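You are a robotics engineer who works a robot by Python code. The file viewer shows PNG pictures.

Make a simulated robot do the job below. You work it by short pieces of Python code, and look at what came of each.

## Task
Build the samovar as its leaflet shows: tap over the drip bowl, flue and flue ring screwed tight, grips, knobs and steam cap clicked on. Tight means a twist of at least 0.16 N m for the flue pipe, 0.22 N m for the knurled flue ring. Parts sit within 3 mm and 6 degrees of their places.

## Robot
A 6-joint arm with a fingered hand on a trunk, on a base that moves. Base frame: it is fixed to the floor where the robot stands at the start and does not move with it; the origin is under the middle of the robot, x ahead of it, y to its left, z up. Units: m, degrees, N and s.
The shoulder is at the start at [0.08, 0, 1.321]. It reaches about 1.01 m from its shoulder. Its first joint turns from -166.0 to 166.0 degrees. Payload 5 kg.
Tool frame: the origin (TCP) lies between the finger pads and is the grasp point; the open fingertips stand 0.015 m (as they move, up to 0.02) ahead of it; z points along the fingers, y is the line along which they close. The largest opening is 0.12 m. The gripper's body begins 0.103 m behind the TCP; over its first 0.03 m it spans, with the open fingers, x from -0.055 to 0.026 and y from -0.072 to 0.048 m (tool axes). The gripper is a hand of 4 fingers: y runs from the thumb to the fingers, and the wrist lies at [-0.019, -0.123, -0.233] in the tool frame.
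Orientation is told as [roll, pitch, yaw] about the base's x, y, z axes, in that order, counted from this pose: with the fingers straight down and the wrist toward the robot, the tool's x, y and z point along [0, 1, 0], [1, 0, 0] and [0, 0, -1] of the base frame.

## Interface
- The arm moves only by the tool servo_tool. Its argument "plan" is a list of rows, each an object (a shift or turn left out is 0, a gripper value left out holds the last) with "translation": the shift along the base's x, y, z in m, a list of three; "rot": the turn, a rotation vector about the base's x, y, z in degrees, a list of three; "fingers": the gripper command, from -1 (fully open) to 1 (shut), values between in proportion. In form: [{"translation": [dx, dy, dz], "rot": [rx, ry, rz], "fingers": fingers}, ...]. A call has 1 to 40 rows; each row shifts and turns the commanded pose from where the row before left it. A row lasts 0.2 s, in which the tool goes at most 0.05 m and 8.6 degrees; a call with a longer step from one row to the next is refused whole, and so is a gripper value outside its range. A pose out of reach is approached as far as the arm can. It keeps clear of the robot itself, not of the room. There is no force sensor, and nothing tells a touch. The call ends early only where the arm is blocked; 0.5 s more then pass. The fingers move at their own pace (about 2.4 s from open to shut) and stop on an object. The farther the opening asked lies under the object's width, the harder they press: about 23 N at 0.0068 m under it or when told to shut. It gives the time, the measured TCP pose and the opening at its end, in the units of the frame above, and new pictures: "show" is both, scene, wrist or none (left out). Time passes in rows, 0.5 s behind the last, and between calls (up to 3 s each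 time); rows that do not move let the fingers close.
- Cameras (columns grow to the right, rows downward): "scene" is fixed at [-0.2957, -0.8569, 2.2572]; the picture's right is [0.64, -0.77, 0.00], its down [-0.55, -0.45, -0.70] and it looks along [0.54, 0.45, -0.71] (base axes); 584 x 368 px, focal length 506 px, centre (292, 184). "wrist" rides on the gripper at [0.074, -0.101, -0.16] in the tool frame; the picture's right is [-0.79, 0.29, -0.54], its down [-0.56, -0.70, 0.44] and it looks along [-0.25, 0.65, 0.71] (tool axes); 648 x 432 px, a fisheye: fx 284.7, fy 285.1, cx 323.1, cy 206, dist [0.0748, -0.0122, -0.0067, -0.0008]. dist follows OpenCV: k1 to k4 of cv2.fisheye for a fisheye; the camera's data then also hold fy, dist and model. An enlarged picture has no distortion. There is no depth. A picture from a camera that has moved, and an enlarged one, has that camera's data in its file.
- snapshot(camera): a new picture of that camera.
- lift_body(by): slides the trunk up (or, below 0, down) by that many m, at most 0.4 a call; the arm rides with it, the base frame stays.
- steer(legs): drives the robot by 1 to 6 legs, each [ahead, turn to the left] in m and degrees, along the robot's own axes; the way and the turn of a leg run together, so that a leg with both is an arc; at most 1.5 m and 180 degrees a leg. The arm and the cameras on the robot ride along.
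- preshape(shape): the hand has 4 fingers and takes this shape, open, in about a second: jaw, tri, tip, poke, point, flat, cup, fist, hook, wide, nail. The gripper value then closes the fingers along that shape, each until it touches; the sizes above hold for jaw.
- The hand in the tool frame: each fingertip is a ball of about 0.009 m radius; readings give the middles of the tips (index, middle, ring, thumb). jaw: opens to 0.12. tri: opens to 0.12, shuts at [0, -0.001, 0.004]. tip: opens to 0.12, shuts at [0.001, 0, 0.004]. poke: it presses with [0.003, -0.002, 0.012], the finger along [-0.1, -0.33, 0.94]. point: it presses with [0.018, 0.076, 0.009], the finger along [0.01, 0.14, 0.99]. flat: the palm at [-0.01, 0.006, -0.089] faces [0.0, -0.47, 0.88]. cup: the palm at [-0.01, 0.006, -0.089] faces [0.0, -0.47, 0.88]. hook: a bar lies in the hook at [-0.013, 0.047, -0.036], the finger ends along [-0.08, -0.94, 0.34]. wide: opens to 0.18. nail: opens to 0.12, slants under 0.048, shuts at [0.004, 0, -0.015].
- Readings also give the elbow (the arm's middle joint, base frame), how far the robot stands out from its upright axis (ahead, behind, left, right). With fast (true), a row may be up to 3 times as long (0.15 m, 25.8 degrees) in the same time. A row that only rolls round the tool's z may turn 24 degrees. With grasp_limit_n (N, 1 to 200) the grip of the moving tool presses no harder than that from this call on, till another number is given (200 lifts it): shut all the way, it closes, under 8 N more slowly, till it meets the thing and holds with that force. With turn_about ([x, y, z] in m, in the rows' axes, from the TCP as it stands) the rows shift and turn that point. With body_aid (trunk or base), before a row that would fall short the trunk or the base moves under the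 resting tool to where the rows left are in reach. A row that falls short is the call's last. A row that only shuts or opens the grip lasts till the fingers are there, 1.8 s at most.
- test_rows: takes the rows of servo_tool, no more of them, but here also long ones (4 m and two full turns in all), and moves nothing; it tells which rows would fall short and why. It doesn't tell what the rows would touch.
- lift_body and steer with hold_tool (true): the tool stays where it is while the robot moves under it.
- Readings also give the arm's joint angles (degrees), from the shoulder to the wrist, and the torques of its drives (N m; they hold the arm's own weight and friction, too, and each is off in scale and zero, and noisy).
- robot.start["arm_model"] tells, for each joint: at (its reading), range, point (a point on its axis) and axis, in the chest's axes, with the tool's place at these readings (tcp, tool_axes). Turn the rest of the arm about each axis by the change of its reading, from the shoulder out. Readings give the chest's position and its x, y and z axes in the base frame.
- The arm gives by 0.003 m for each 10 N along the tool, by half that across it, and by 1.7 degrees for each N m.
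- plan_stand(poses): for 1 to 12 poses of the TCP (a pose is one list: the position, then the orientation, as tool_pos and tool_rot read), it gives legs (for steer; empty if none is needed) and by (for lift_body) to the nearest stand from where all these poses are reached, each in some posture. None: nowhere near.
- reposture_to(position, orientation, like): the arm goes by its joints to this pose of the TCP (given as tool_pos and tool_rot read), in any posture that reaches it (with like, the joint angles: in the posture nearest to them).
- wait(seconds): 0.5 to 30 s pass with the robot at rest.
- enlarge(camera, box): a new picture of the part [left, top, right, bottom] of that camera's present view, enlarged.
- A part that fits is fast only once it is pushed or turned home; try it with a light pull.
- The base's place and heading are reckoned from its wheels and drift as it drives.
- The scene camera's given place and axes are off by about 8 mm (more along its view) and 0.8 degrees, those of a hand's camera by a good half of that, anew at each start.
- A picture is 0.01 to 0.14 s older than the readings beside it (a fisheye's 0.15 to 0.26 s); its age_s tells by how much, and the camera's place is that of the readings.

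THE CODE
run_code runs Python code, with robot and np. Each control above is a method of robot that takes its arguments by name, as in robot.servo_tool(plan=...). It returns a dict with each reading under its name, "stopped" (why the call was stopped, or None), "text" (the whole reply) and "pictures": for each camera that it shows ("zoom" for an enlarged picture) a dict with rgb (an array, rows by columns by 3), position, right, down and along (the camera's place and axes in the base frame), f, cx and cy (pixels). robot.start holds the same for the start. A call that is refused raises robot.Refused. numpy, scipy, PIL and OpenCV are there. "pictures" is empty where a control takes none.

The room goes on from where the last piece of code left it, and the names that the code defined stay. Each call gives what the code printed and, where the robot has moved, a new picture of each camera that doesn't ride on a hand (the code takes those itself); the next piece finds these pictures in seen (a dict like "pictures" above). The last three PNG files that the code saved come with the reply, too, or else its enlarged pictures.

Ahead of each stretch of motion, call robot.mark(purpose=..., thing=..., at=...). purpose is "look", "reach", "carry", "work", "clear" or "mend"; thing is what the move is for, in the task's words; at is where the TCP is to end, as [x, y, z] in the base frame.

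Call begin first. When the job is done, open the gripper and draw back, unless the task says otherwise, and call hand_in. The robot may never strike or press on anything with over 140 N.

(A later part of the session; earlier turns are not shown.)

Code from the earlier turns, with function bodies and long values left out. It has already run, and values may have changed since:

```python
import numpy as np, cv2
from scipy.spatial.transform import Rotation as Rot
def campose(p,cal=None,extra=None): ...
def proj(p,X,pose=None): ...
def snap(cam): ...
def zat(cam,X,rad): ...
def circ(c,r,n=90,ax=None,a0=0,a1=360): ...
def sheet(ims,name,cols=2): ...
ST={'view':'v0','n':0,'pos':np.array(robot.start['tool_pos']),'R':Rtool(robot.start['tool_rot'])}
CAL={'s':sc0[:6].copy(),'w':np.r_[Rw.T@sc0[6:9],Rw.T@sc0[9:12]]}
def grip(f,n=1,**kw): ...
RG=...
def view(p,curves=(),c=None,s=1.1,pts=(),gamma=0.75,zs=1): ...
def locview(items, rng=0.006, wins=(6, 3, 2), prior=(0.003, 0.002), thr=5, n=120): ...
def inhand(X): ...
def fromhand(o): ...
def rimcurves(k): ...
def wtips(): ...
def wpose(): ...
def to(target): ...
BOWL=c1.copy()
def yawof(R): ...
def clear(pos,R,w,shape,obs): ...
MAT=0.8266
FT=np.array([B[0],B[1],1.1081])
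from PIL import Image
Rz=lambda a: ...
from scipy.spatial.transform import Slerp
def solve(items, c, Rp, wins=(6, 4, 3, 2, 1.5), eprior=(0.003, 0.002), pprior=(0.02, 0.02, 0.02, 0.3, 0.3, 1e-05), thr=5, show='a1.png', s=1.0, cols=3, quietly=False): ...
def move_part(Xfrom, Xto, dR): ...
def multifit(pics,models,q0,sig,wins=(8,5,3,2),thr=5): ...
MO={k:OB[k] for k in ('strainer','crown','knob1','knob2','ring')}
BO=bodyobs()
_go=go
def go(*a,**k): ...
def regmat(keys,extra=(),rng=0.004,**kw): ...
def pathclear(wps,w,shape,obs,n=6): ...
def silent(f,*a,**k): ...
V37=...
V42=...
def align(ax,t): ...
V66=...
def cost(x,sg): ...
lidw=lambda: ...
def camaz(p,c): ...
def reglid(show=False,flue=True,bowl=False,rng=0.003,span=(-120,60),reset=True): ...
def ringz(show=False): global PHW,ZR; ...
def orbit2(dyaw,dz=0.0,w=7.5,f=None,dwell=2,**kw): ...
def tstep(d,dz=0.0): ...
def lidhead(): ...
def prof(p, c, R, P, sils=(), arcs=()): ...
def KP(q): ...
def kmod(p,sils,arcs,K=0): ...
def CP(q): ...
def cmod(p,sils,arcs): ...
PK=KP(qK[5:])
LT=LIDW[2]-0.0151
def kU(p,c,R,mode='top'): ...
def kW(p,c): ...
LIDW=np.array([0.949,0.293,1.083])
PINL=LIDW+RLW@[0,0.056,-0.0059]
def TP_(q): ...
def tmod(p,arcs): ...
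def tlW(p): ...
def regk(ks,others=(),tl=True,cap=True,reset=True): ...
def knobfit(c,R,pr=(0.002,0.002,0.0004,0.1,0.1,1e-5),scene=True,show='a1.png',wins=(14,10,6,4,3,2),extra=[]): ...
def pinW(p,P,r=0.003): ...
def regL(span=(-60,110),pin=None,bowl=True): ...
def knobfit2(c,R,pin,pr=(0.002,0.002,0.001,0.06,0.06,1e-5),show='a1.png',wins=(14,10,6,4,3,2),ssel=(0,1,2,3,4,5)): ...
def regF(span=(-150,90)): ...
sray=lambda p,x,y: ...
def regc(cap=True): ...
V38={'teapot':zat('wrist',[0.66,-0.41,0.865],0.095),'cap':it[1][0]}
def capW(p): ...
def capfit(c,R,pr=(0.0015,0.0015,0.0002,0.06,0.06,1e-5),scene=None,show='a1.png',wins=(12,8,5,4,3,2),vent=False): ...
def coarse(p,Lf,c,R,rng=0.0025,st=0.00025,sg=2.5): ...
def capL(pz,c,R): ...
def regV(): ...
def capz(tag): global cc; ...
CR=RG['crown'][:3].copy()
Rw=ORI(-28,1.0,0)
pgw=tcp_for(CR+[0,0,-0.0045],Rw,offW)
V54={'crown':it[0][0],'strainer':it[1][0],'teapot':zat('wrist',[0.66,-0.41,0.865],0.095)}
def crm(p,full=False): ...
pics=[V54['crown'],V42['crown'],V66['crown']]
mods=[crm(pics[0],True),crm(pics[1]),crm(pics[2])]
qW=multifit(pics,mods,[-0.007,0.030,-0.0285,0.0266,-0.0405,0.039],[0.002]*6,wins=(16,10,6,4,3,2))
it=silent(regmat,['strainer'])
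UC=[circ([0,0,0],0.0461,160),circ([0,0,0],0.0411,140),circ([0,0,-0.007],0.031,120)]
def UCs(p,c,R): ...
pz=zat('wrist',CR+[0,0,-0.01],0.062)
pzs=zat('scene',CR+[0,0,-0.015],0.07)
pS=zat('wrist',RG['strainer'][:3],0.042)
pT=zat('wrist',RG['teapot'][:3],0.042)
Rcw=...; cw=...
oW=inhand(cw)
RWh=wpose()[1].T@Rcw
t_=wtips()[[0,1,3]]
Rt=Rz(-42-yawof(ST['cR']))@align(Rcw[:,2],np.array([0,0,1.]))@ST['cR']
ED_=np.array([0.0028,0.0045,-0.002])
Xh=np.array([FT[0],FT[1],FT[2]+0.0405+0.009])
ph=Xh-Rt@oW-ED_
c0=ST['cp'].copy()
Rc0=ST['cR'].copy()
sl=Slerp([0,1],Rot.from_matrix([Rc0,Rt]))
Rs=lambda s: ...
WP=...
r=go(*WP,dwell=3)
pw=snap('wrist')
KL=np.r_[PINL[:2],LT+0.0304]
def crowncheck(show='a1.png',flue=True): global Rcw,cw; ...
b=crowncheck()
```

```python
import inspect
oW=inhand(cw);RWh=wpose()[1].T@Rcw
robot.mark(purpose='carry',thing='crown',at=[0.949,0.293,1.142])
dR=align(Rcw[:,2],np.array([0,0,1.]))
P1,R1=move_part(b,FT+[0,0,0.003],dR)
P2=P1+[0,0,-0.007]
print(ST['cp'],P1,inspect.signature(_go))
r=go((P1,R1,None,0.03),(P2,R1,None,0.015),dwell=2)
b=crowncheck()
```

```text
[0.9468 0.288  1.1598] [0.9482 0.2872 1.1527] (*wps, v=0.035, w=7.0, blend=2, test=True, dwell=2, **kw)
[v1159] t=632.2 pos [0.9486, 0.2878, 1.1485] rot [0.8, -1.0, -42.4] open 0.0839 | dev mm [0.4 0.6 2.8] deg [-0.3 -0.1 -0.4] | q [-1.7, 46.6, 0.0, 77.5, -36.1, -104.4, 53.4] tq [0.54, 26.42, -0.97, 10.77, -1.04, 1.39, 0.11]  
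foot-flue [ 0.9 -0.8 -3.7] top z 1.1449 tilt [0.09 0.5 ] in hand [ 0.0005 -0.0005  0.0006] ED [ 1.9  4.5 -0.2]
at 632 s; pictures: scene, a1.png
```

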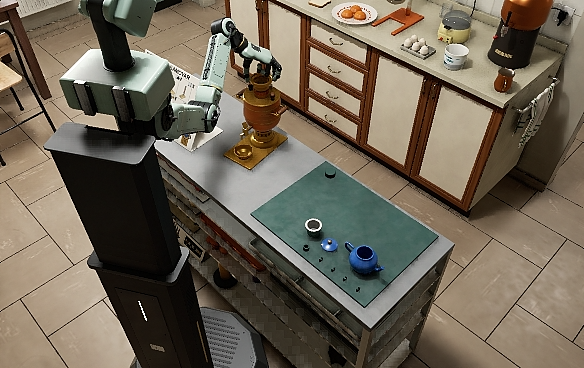

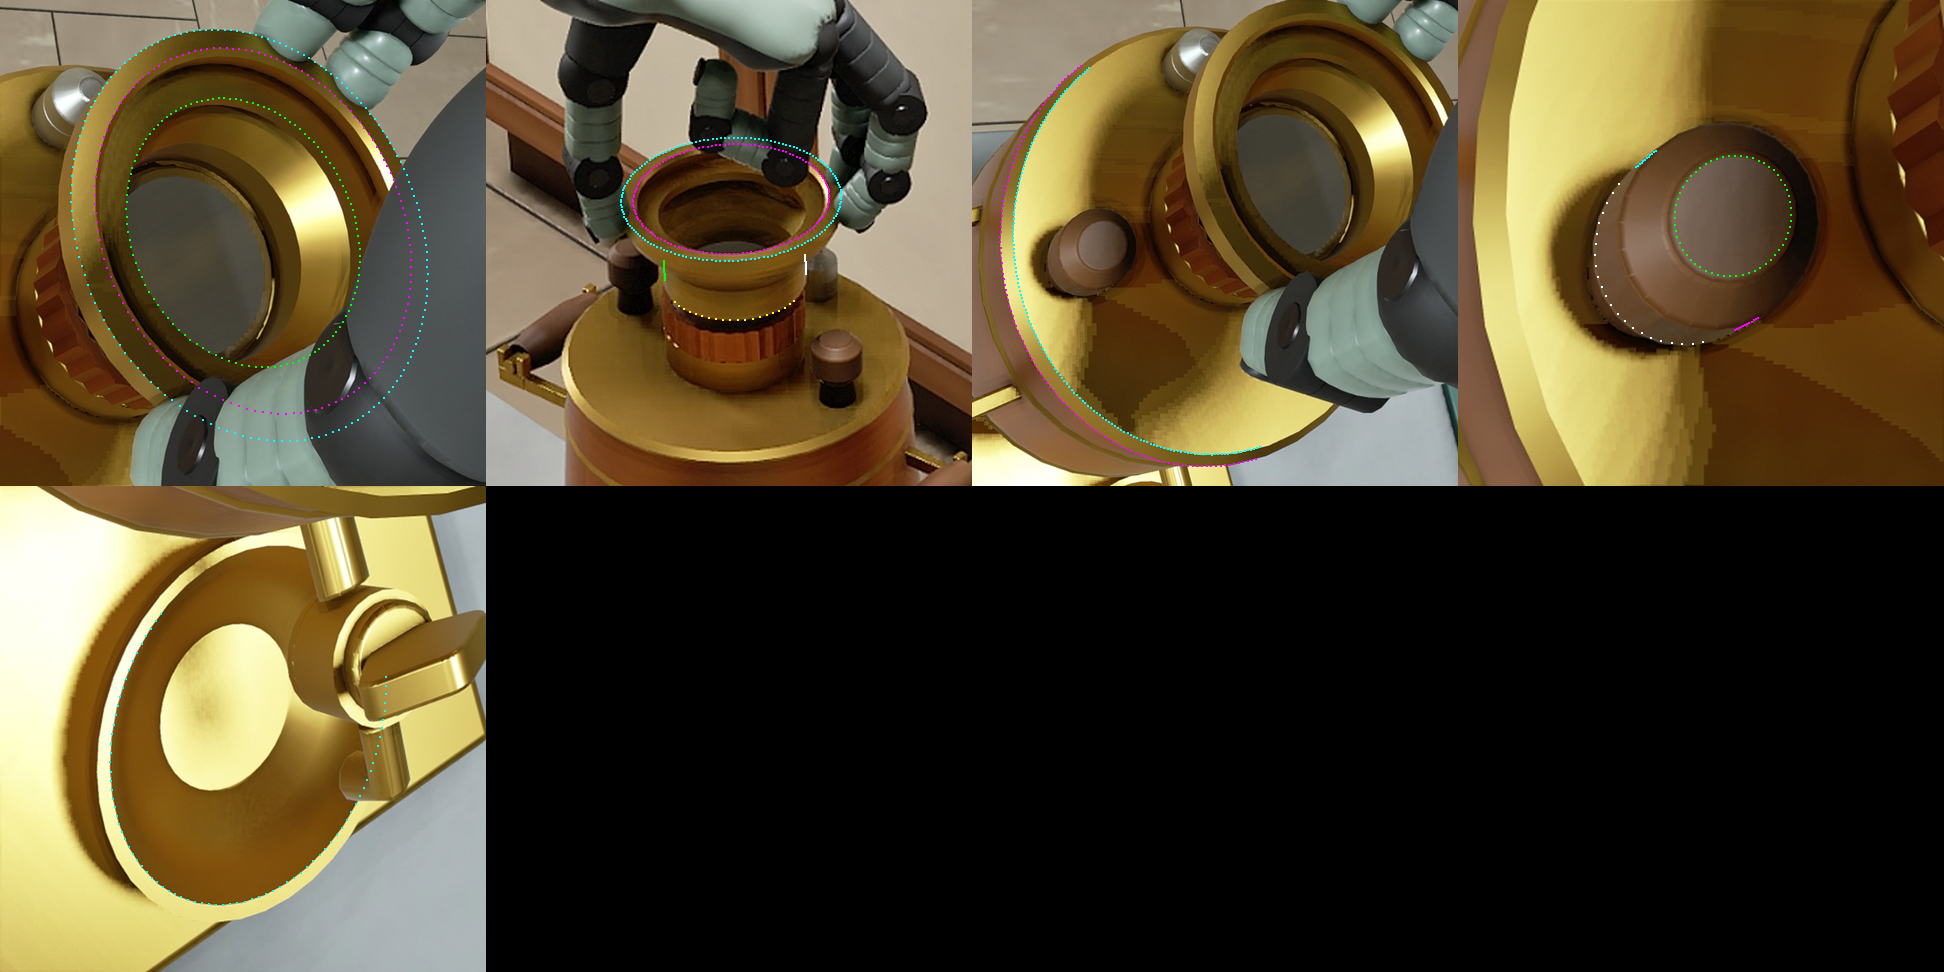

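```python
P=ST['cp']+[-0.0005,0.0005,-0.0085]
r=go((P,ST['cR'],None,0.015),dwell=3)
b=crowncheck()
```

```text
[v1160] t=633.5 pos [0.9477, 0.2883, 1.1427] rot [0.9, -1.1, -42.4] open 0.0835 | dev mm [-0.   0.6  5.5] deg [-0.3 -0.2 -0.4] | q [-1.8, 46.0, 0.0, 77.3, -36.0, -103.8, 54.0] tq [-1.44, 24.29, -1.13, 9.22, -0.6, 0.72, -0.12]  
foot-flue [  0.2  -0.4 -10.5] top z 1.1381 tilt [-0.09  0.17] in hand [ 0.     -0.0003  0.0001] ED [1.8 4.6 1. ]
at 634 s; pictures: scene, a1.png
```

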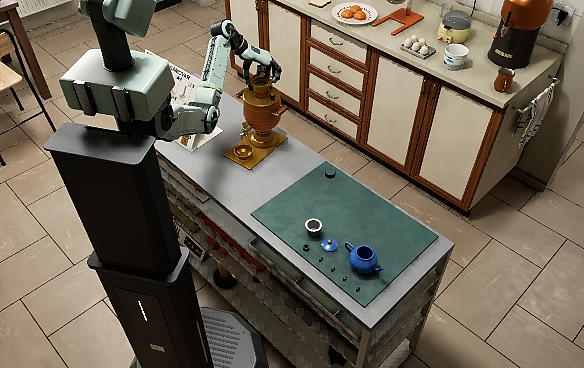

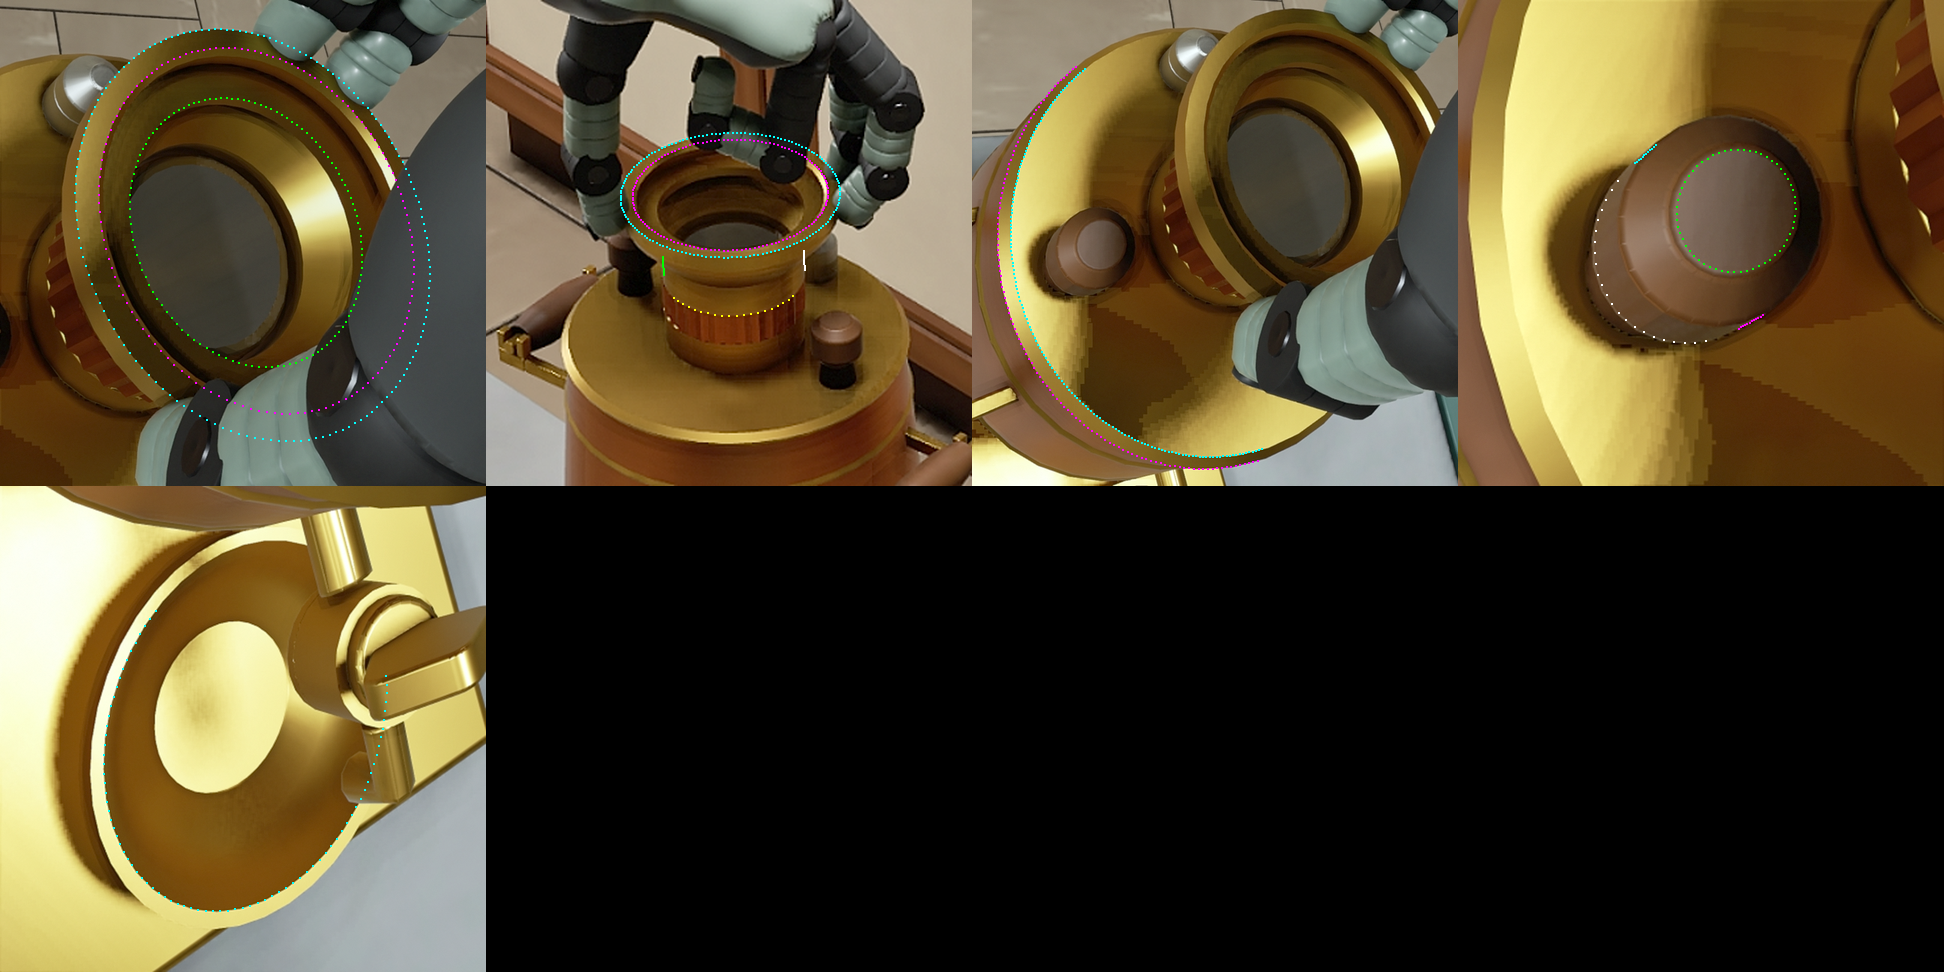

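```python
CRW=cw.copy();print(CRW)
ims=[view(V['teapot'],s=1.0) for V in (V37,V38,V42,V54)]+[view(zat('scene',np.array(RG['teapot'][:3])+[0,0,-0.035],0.1),s=1.0)]+[view(zat('scene',np.array(RG['strainer'][:3])+[0,0,-0.02],0.06),s=1.0)]
sheet(ims,'a1.png',cols=3)
pl=zat('scene',np.array([0.80,0.56,1.0]),0.2)
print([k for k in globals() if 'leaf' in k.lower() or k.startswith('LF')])
import glob,os;print(sorted(glob.glob('*.png'))[:80])
```

```text
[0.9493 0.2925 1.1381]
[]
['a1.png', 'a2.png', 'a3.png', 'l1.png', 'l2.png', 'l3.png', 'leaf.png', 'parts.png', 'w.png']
at 634 s; pictures: a1.png
```

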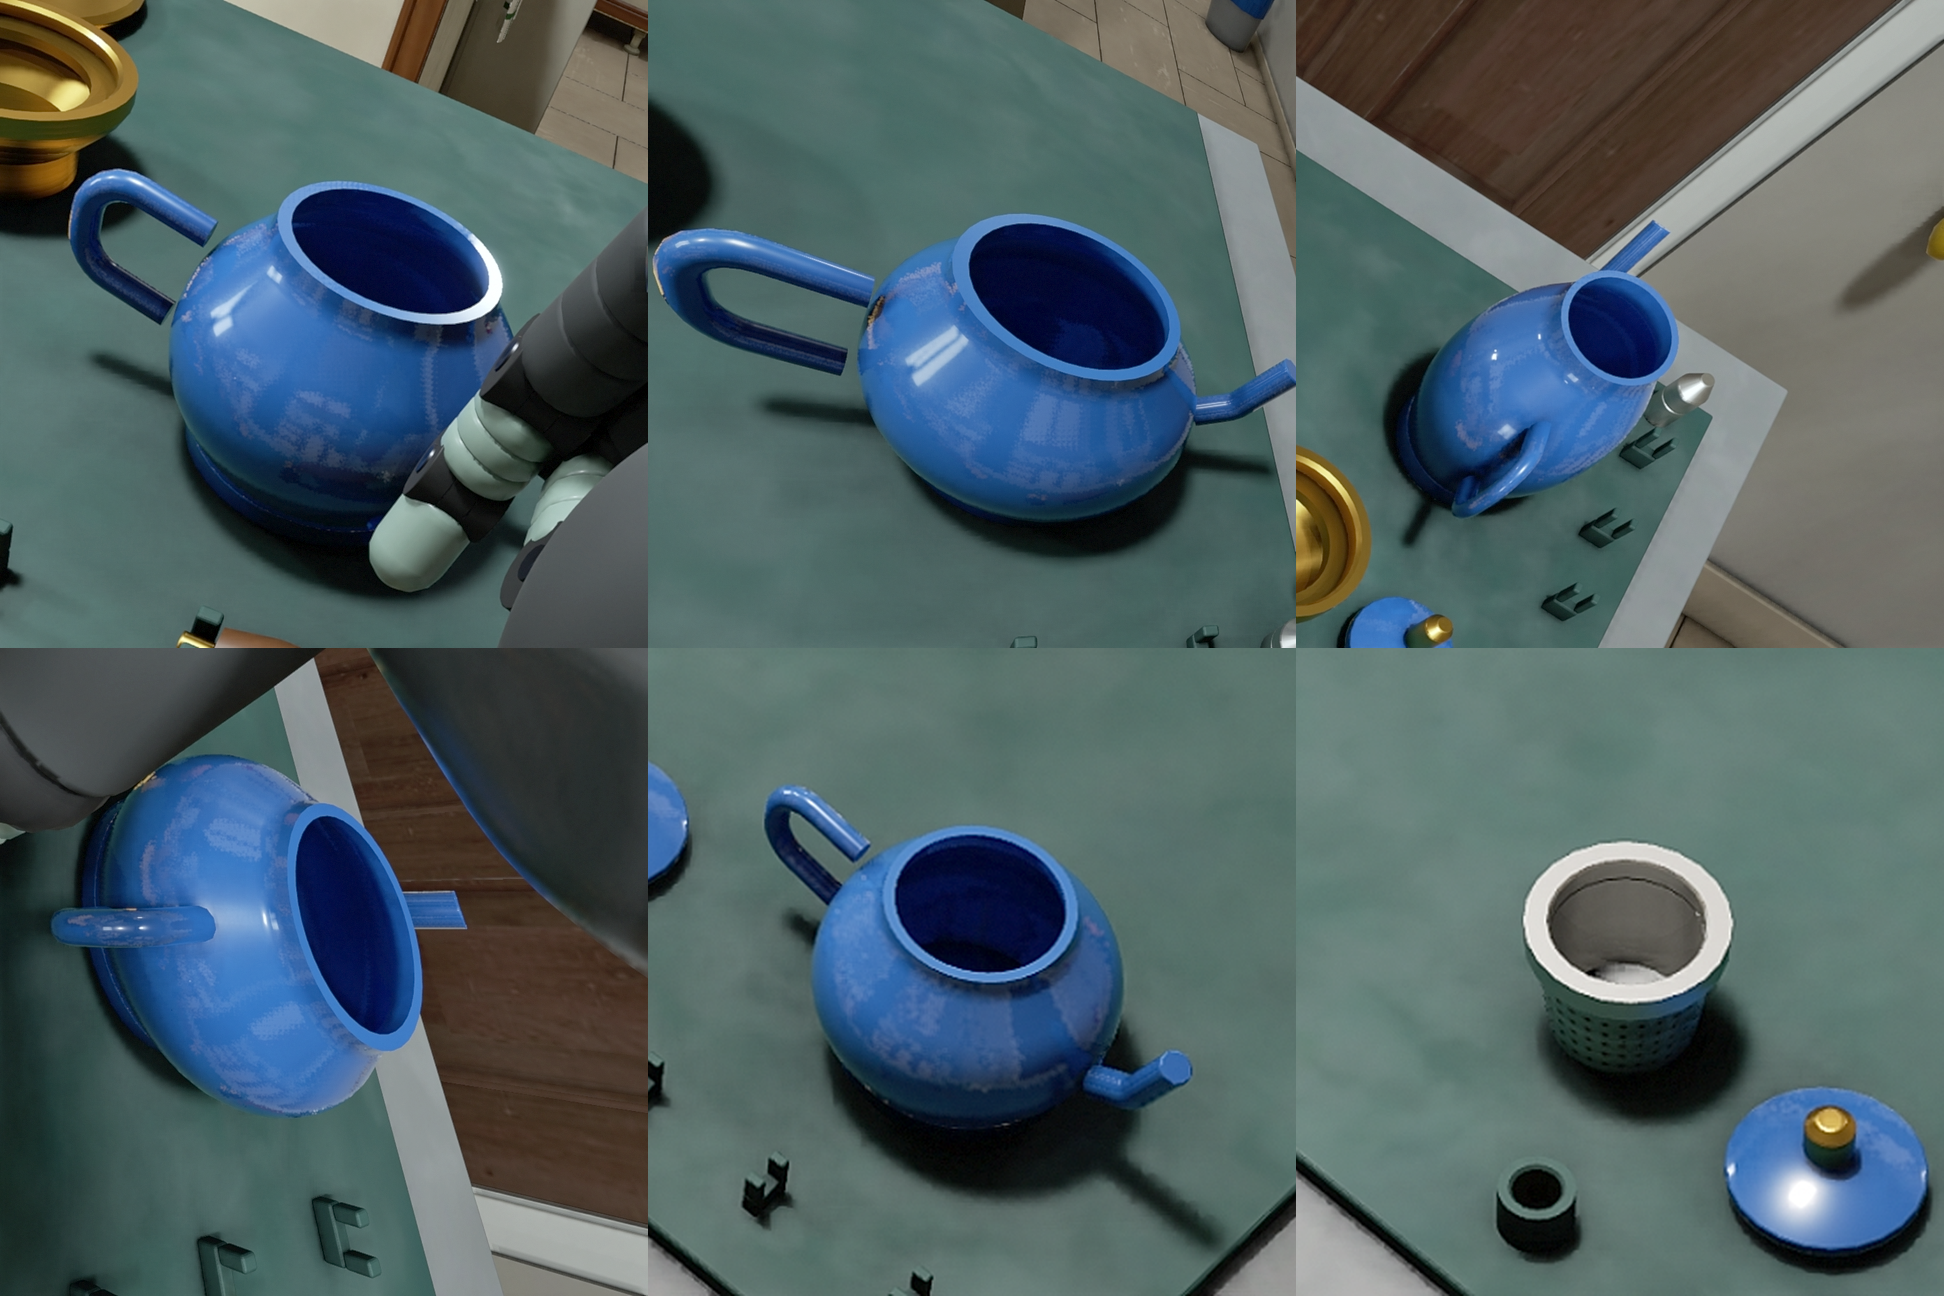

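View leaf.png

```text
The path leaf.png is not an absolute path, it should start with `/`. Maybe you meant /leaf.png?
```

```python
print(os.getcwd())
from PIL import Image
for n in ['leaf.png','l1.png','l2.png','l3.png']: print(n,Image.open(n).size)
Image.open('l1.png').save('a1.png');Image.open('l2.png').save('a2.png');Image.open('l3.png').save('a3.png')
```

```text
/workdir/runs/start0
leaf.png (584, 368)
l1.png (1460, 920)
l2.png (1460, 920)
l3.png (1460, 920)
at 634 s; pictures: a1.png, a2.png, a3.png
```

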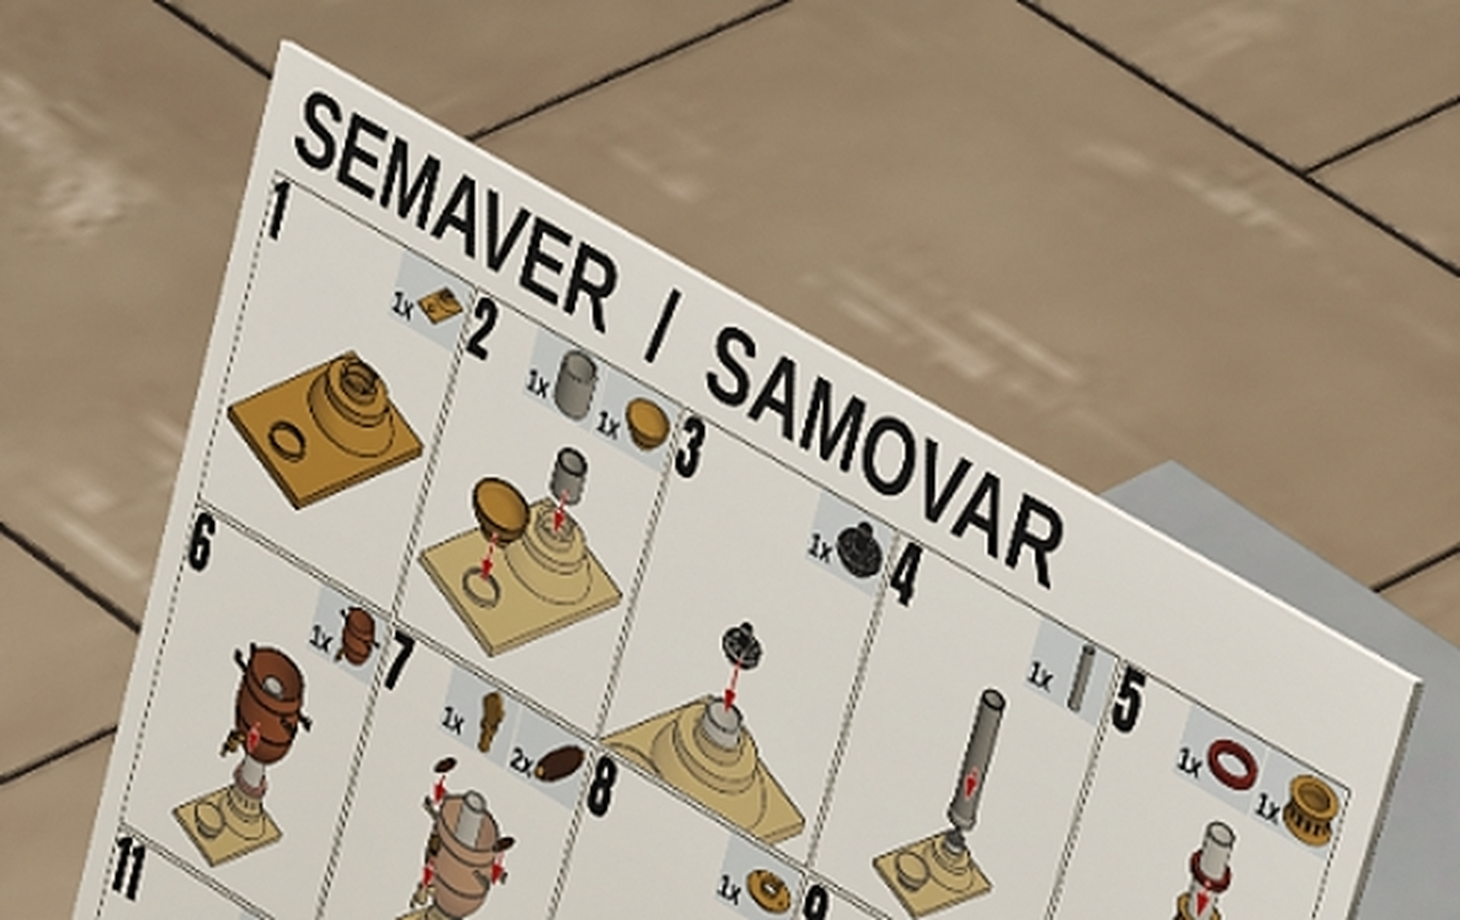

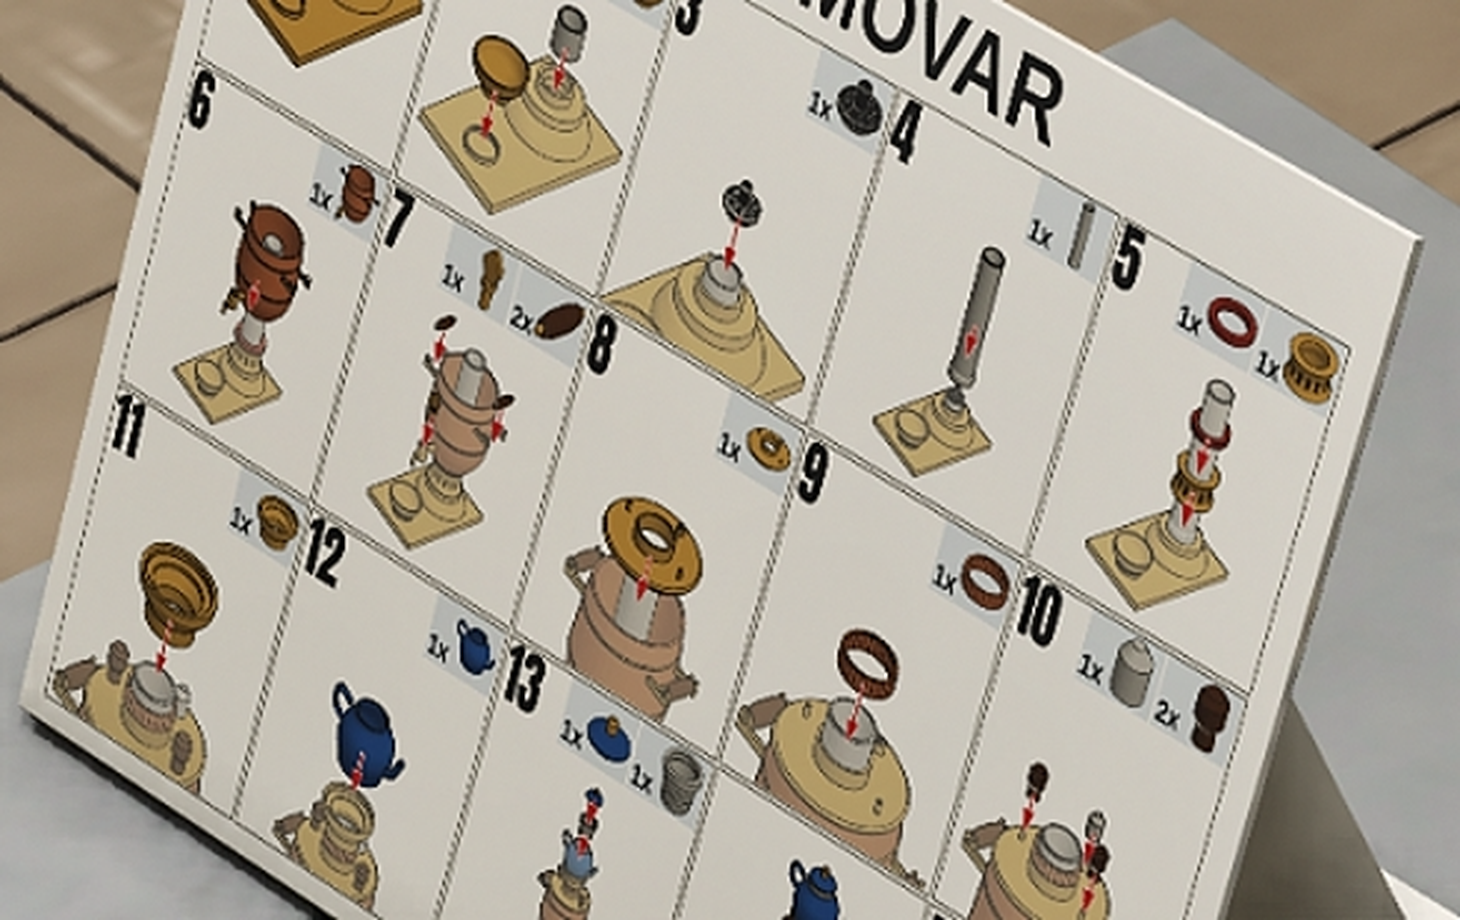

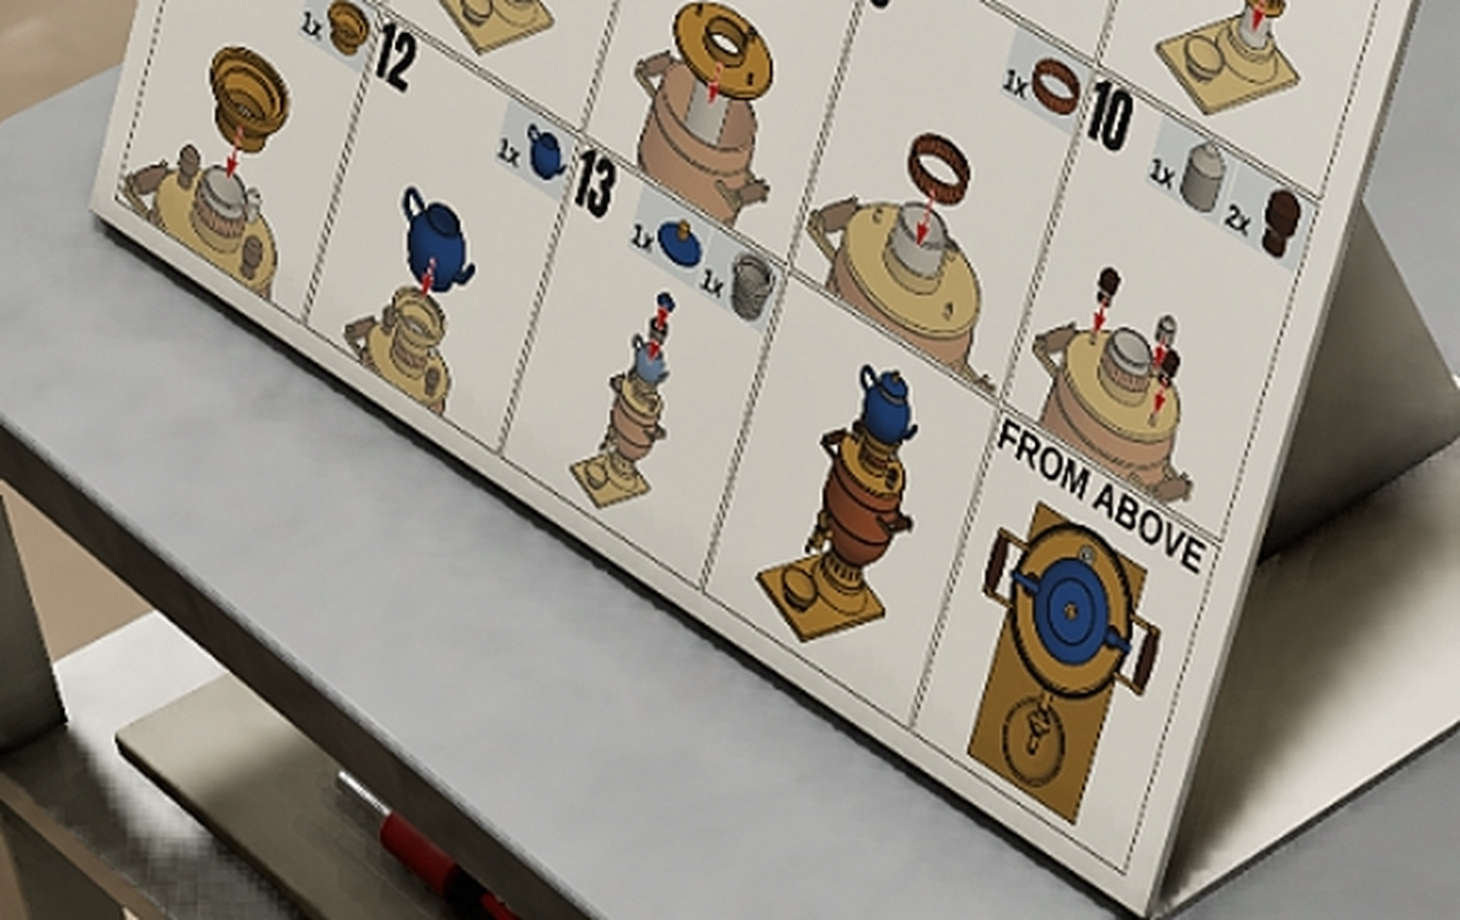

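```python
print(wtips()-wpose()[0]);print([inhand(t).round(4) for t in wtips()])
TP=np.array(RG['teapot'][:3],float)
pics=[V37['teapot'],V38['teapot'],V42['teapot'],V54['teapot'],zat('scene',TP+[0,0,-0.035],0.075)]
# carve the radius at each height from the blue mask
import cv2
def bluemask(p):
    a=p['rgb'].astype(float);return (a[...,2]>a[...,1]*1.25+4)&(a[...,2]>a[...,0]*1.4)
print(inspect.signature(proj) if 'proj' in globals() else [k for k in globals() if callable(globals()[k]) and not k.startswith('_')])
for p in pics: print(p['rgb'].shape,campose(p)[1].round(3))
```

```text
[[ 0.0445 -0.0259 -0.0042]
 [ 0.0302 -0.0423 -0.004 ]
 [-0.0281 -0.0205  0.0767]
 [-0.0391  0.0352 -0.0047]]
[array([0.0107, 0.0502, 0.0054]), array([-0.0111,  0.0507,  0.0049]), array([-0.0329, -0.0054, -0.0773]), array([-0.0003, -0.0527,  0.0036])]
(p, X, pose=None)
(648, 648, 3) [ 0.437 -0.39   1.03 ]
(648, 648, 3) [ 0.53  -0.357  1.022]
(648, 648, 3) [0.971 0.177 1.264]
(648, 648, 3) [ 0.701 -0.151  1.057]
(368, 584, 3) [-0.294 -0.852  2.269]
at 634 s; pictures: 1843_zoom.png
```

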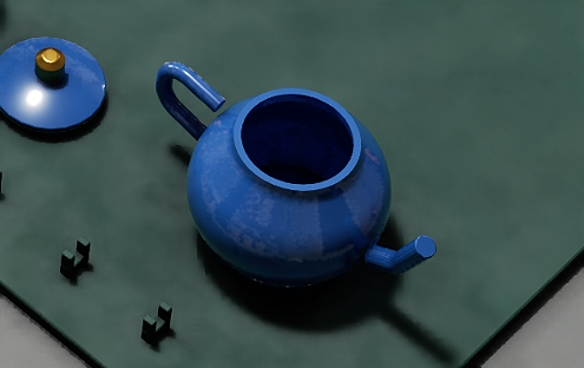

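```python
for p in pics:
    m=bluemask(p)
    out=[]
    cam=campose(p)[1];a=np.degrees(np.arctan2(*(cam-TP)[[1,0]]))
    for z in np.arange(0.828,0.902,0.004):
        # largest r for which the circle stays in the mask (fraction)
        rs=np.arange(0.025,0.056,0.00025);best=0
        for r_ in rs:
            X=circ([TP[0],TP[1],z],r_,90);u=np.round(proj(p,X)).astype(int)
            ok=(u[:,0]>=0)&(u[:,0]<m.shape[1])&(u[:,1]>=0)&(u[:,1]<m.shape[0])
            g=p['rgb'][u[ok,1],u[ok,0]].astype(float)
            green=(g[:,1]>g[:,2]*1.02)&(g[:,1]>g[:,0]*1.12)&(g[:,1]>35)
            if green.sum()>=2:break
            best=r_
        out.append(round(best*1e3,1))
    print(out)
print(np.arange(0.828,0.902,0.004).round(3))
def enh(p,g=0.45): 
    q=dict(p);return q
ims=[view(p,[circ([TP[0],TP[1],MAT],0.038,90),circ([TP[0],TP[1],MAT+0.006],0.038,90),circ([TP[0],TP[1],0.857],0.049,90),circ(TP,0.0301,60)],s=1.0,gamma=0.45) for p in pics]
sheet(ims,'a1.png',cols=3)
```

```text
[np.float64(29.8), np.float64(30.5), np.float64(31.8), np.float64(34.0), np.float64(35.5), np.float64(34.8), np.float64(34.0), np.float64(33.8), np.float64(33.8), np.float64(34.0), np.float64(35.3), np.float64(35.5), np.float64(36.8), np.float64(38.0), np.float64(40.3), np.float64(38.3), np.float64(35.0), np.float64(32.5), np.float64(31.0)]
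[np.float64(40.8), np.float64(42.8), np.float64(42.8), np.float64(45.0), np.float64(46.3), np.float64(47.3), np.float64(48.3), np.float64(49.0), np.float64(49.5), np.float64(49.0), np.float64(48.3), np.float64(47.8), np.float64(46.5), np.float64(44.3), np.float64(41.8), np.float64(38.5), np.float64(36.0), np.float64(33.3), np.float64(31.3)]
[np.float64(41.3), np.float64(44.5), np.float64(44.3), np.float64(44.3), np.float64(45.3), np.float64(46.0), np.float64(47.5), np.float64(48.3), np.float64(49.0), np.float64(48.8), np.float64(48.8), np.float64(47.8), np.float64(46.5), np.float64(44.3), np.float64(41.3), np.float64(37.8), np.float64(34.8), np.float64(33.0), np.float64(32.8)]
[np.float64(41.8), np.float64(45.0), np.float64(46.5), np.float64(42.3), np.float64(46.8), np.float64(46.8), np.float64(47.3), np.float64(48.5), np.float64(48.8), np.float64(48.8), np.float64(48.3), np.float64(47.5), np.float64(46.0), np.float64(44.0), np.float64(41.3), np.float64(38.5), np.float64(36.5), np.float64(36.0), np.float64(36.0)]
[np.float64(42.0), np.float64(43.0), np.float64(43.8), np.float64(44.5), np.float64(45.5), np.float64(46.8), np.float64(48.0), np.float64(48.8), np.float64(48.8), np.float64(48.5), np.float64(48.3), np.float64(47.5), np.float64(46.3), np.float64(44.8), np.float64(42.0), np.float64(39.8), np.float64(37.3), np.float64(34.3), np.float64(32.0)]
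[0.828 0.832 0.836 0.84  0.844 0.848 0.852 0.856 0.86  0.864 0.868 0.872 0.876 0.88  0.884 0.888 0.892 0.896 0.9  ]
at 634 s; pictures: a1.png
```

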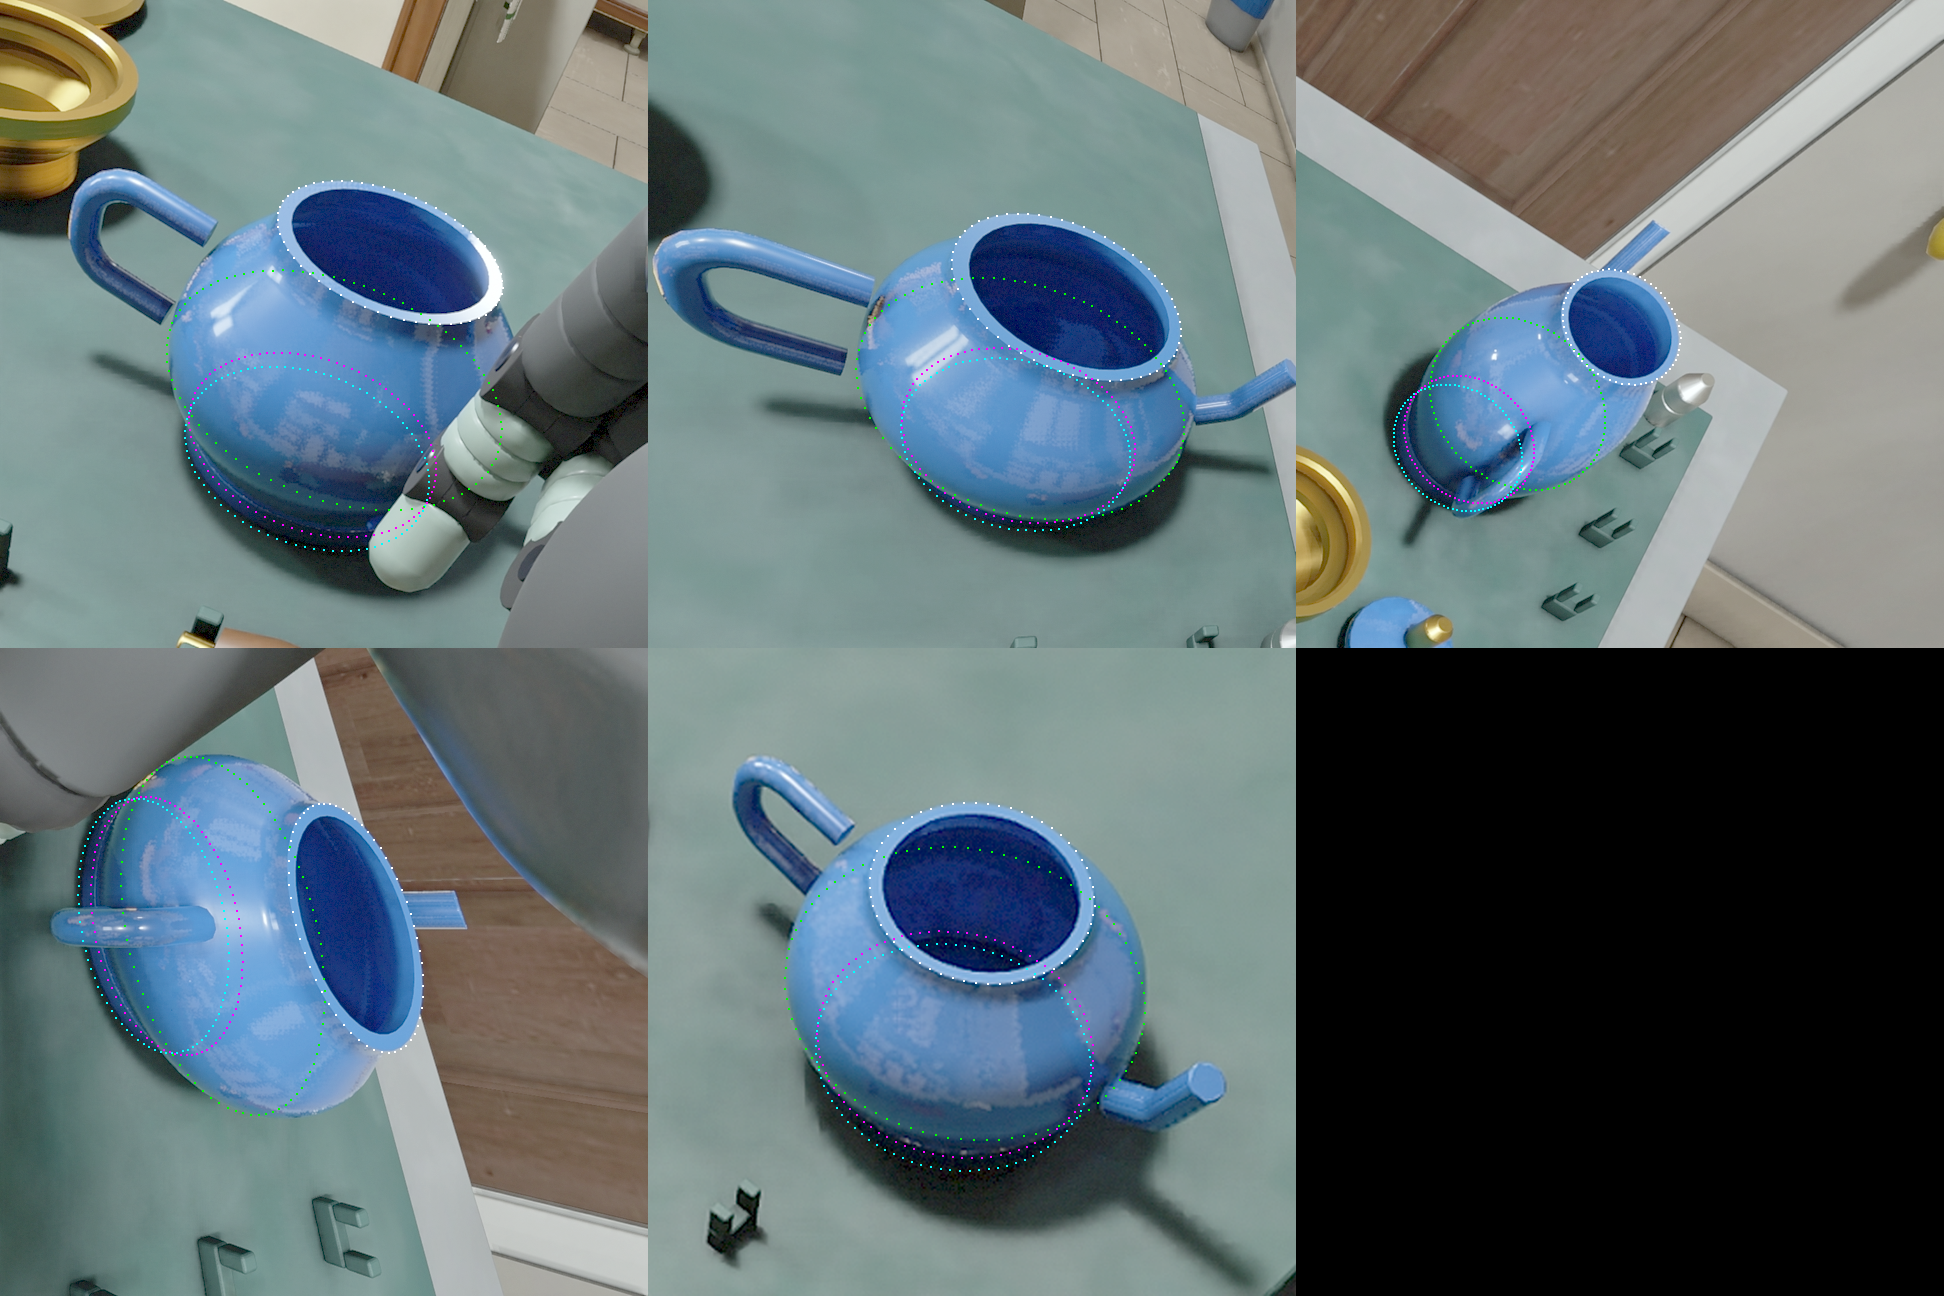

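```python
p=zat('scene',fromhand(np.array([-0.02,0,-0.045])),0.07)
L=[np.array([fromhand(np.array([-0.034,y,z])) for y in np.linspace(-0.06,0.06,61)]) for z in (-0.03,-0.04,-0.05,-0.06)]
sheet([view(p,L,s=1.5,gamma=0.6,pts=[wtips()[2]]),view(snap('wrist'),s=1.5)],'a1.png',cols=2)
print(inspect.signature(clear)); print(MO.keys(),BO.keys())
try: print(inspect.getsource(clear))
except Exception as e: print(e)
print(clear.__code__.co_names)
```

```text
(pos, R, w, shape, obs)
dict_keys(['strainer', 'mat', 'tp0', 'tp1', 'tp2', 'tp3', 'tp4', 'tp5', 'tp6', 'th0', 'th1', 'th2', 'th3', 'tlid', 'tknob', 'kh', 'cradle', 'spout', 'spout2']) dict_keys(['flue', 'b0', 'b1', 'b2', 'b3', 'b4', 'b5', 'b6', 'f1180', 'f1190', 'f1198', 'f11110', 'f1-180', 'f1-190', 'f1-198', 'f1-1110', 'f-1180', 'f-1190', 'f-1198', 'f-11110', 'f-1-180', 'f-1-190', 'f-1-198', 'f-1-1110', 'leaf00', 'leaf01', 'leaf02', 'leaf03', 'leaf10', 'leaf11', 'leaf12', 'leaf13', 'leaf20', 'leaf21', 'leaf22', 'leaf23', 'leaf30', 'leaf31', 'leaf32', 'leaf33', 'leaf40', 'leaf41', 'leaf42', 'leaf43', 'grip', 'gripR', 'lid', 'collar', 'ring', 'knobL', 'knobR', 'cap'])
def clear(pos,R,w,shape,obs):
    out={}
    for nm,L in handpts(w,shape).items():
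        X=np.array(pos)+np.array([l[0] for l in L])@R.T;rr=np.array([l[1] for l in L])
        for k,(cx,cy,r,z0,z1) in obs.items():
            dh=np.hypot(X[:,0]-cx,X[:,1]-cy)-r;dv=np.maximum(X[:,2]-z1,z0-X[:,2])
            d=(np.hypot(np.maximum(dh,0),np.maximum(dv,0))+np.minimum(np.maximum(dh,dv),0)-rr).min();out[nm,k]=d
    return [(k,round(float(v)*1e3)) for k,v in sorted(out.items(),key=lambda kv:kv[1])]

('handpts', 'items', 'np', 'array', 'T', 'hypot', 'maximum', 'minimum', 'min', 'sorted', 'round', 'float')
at 634 s; pictures: a1.png
```

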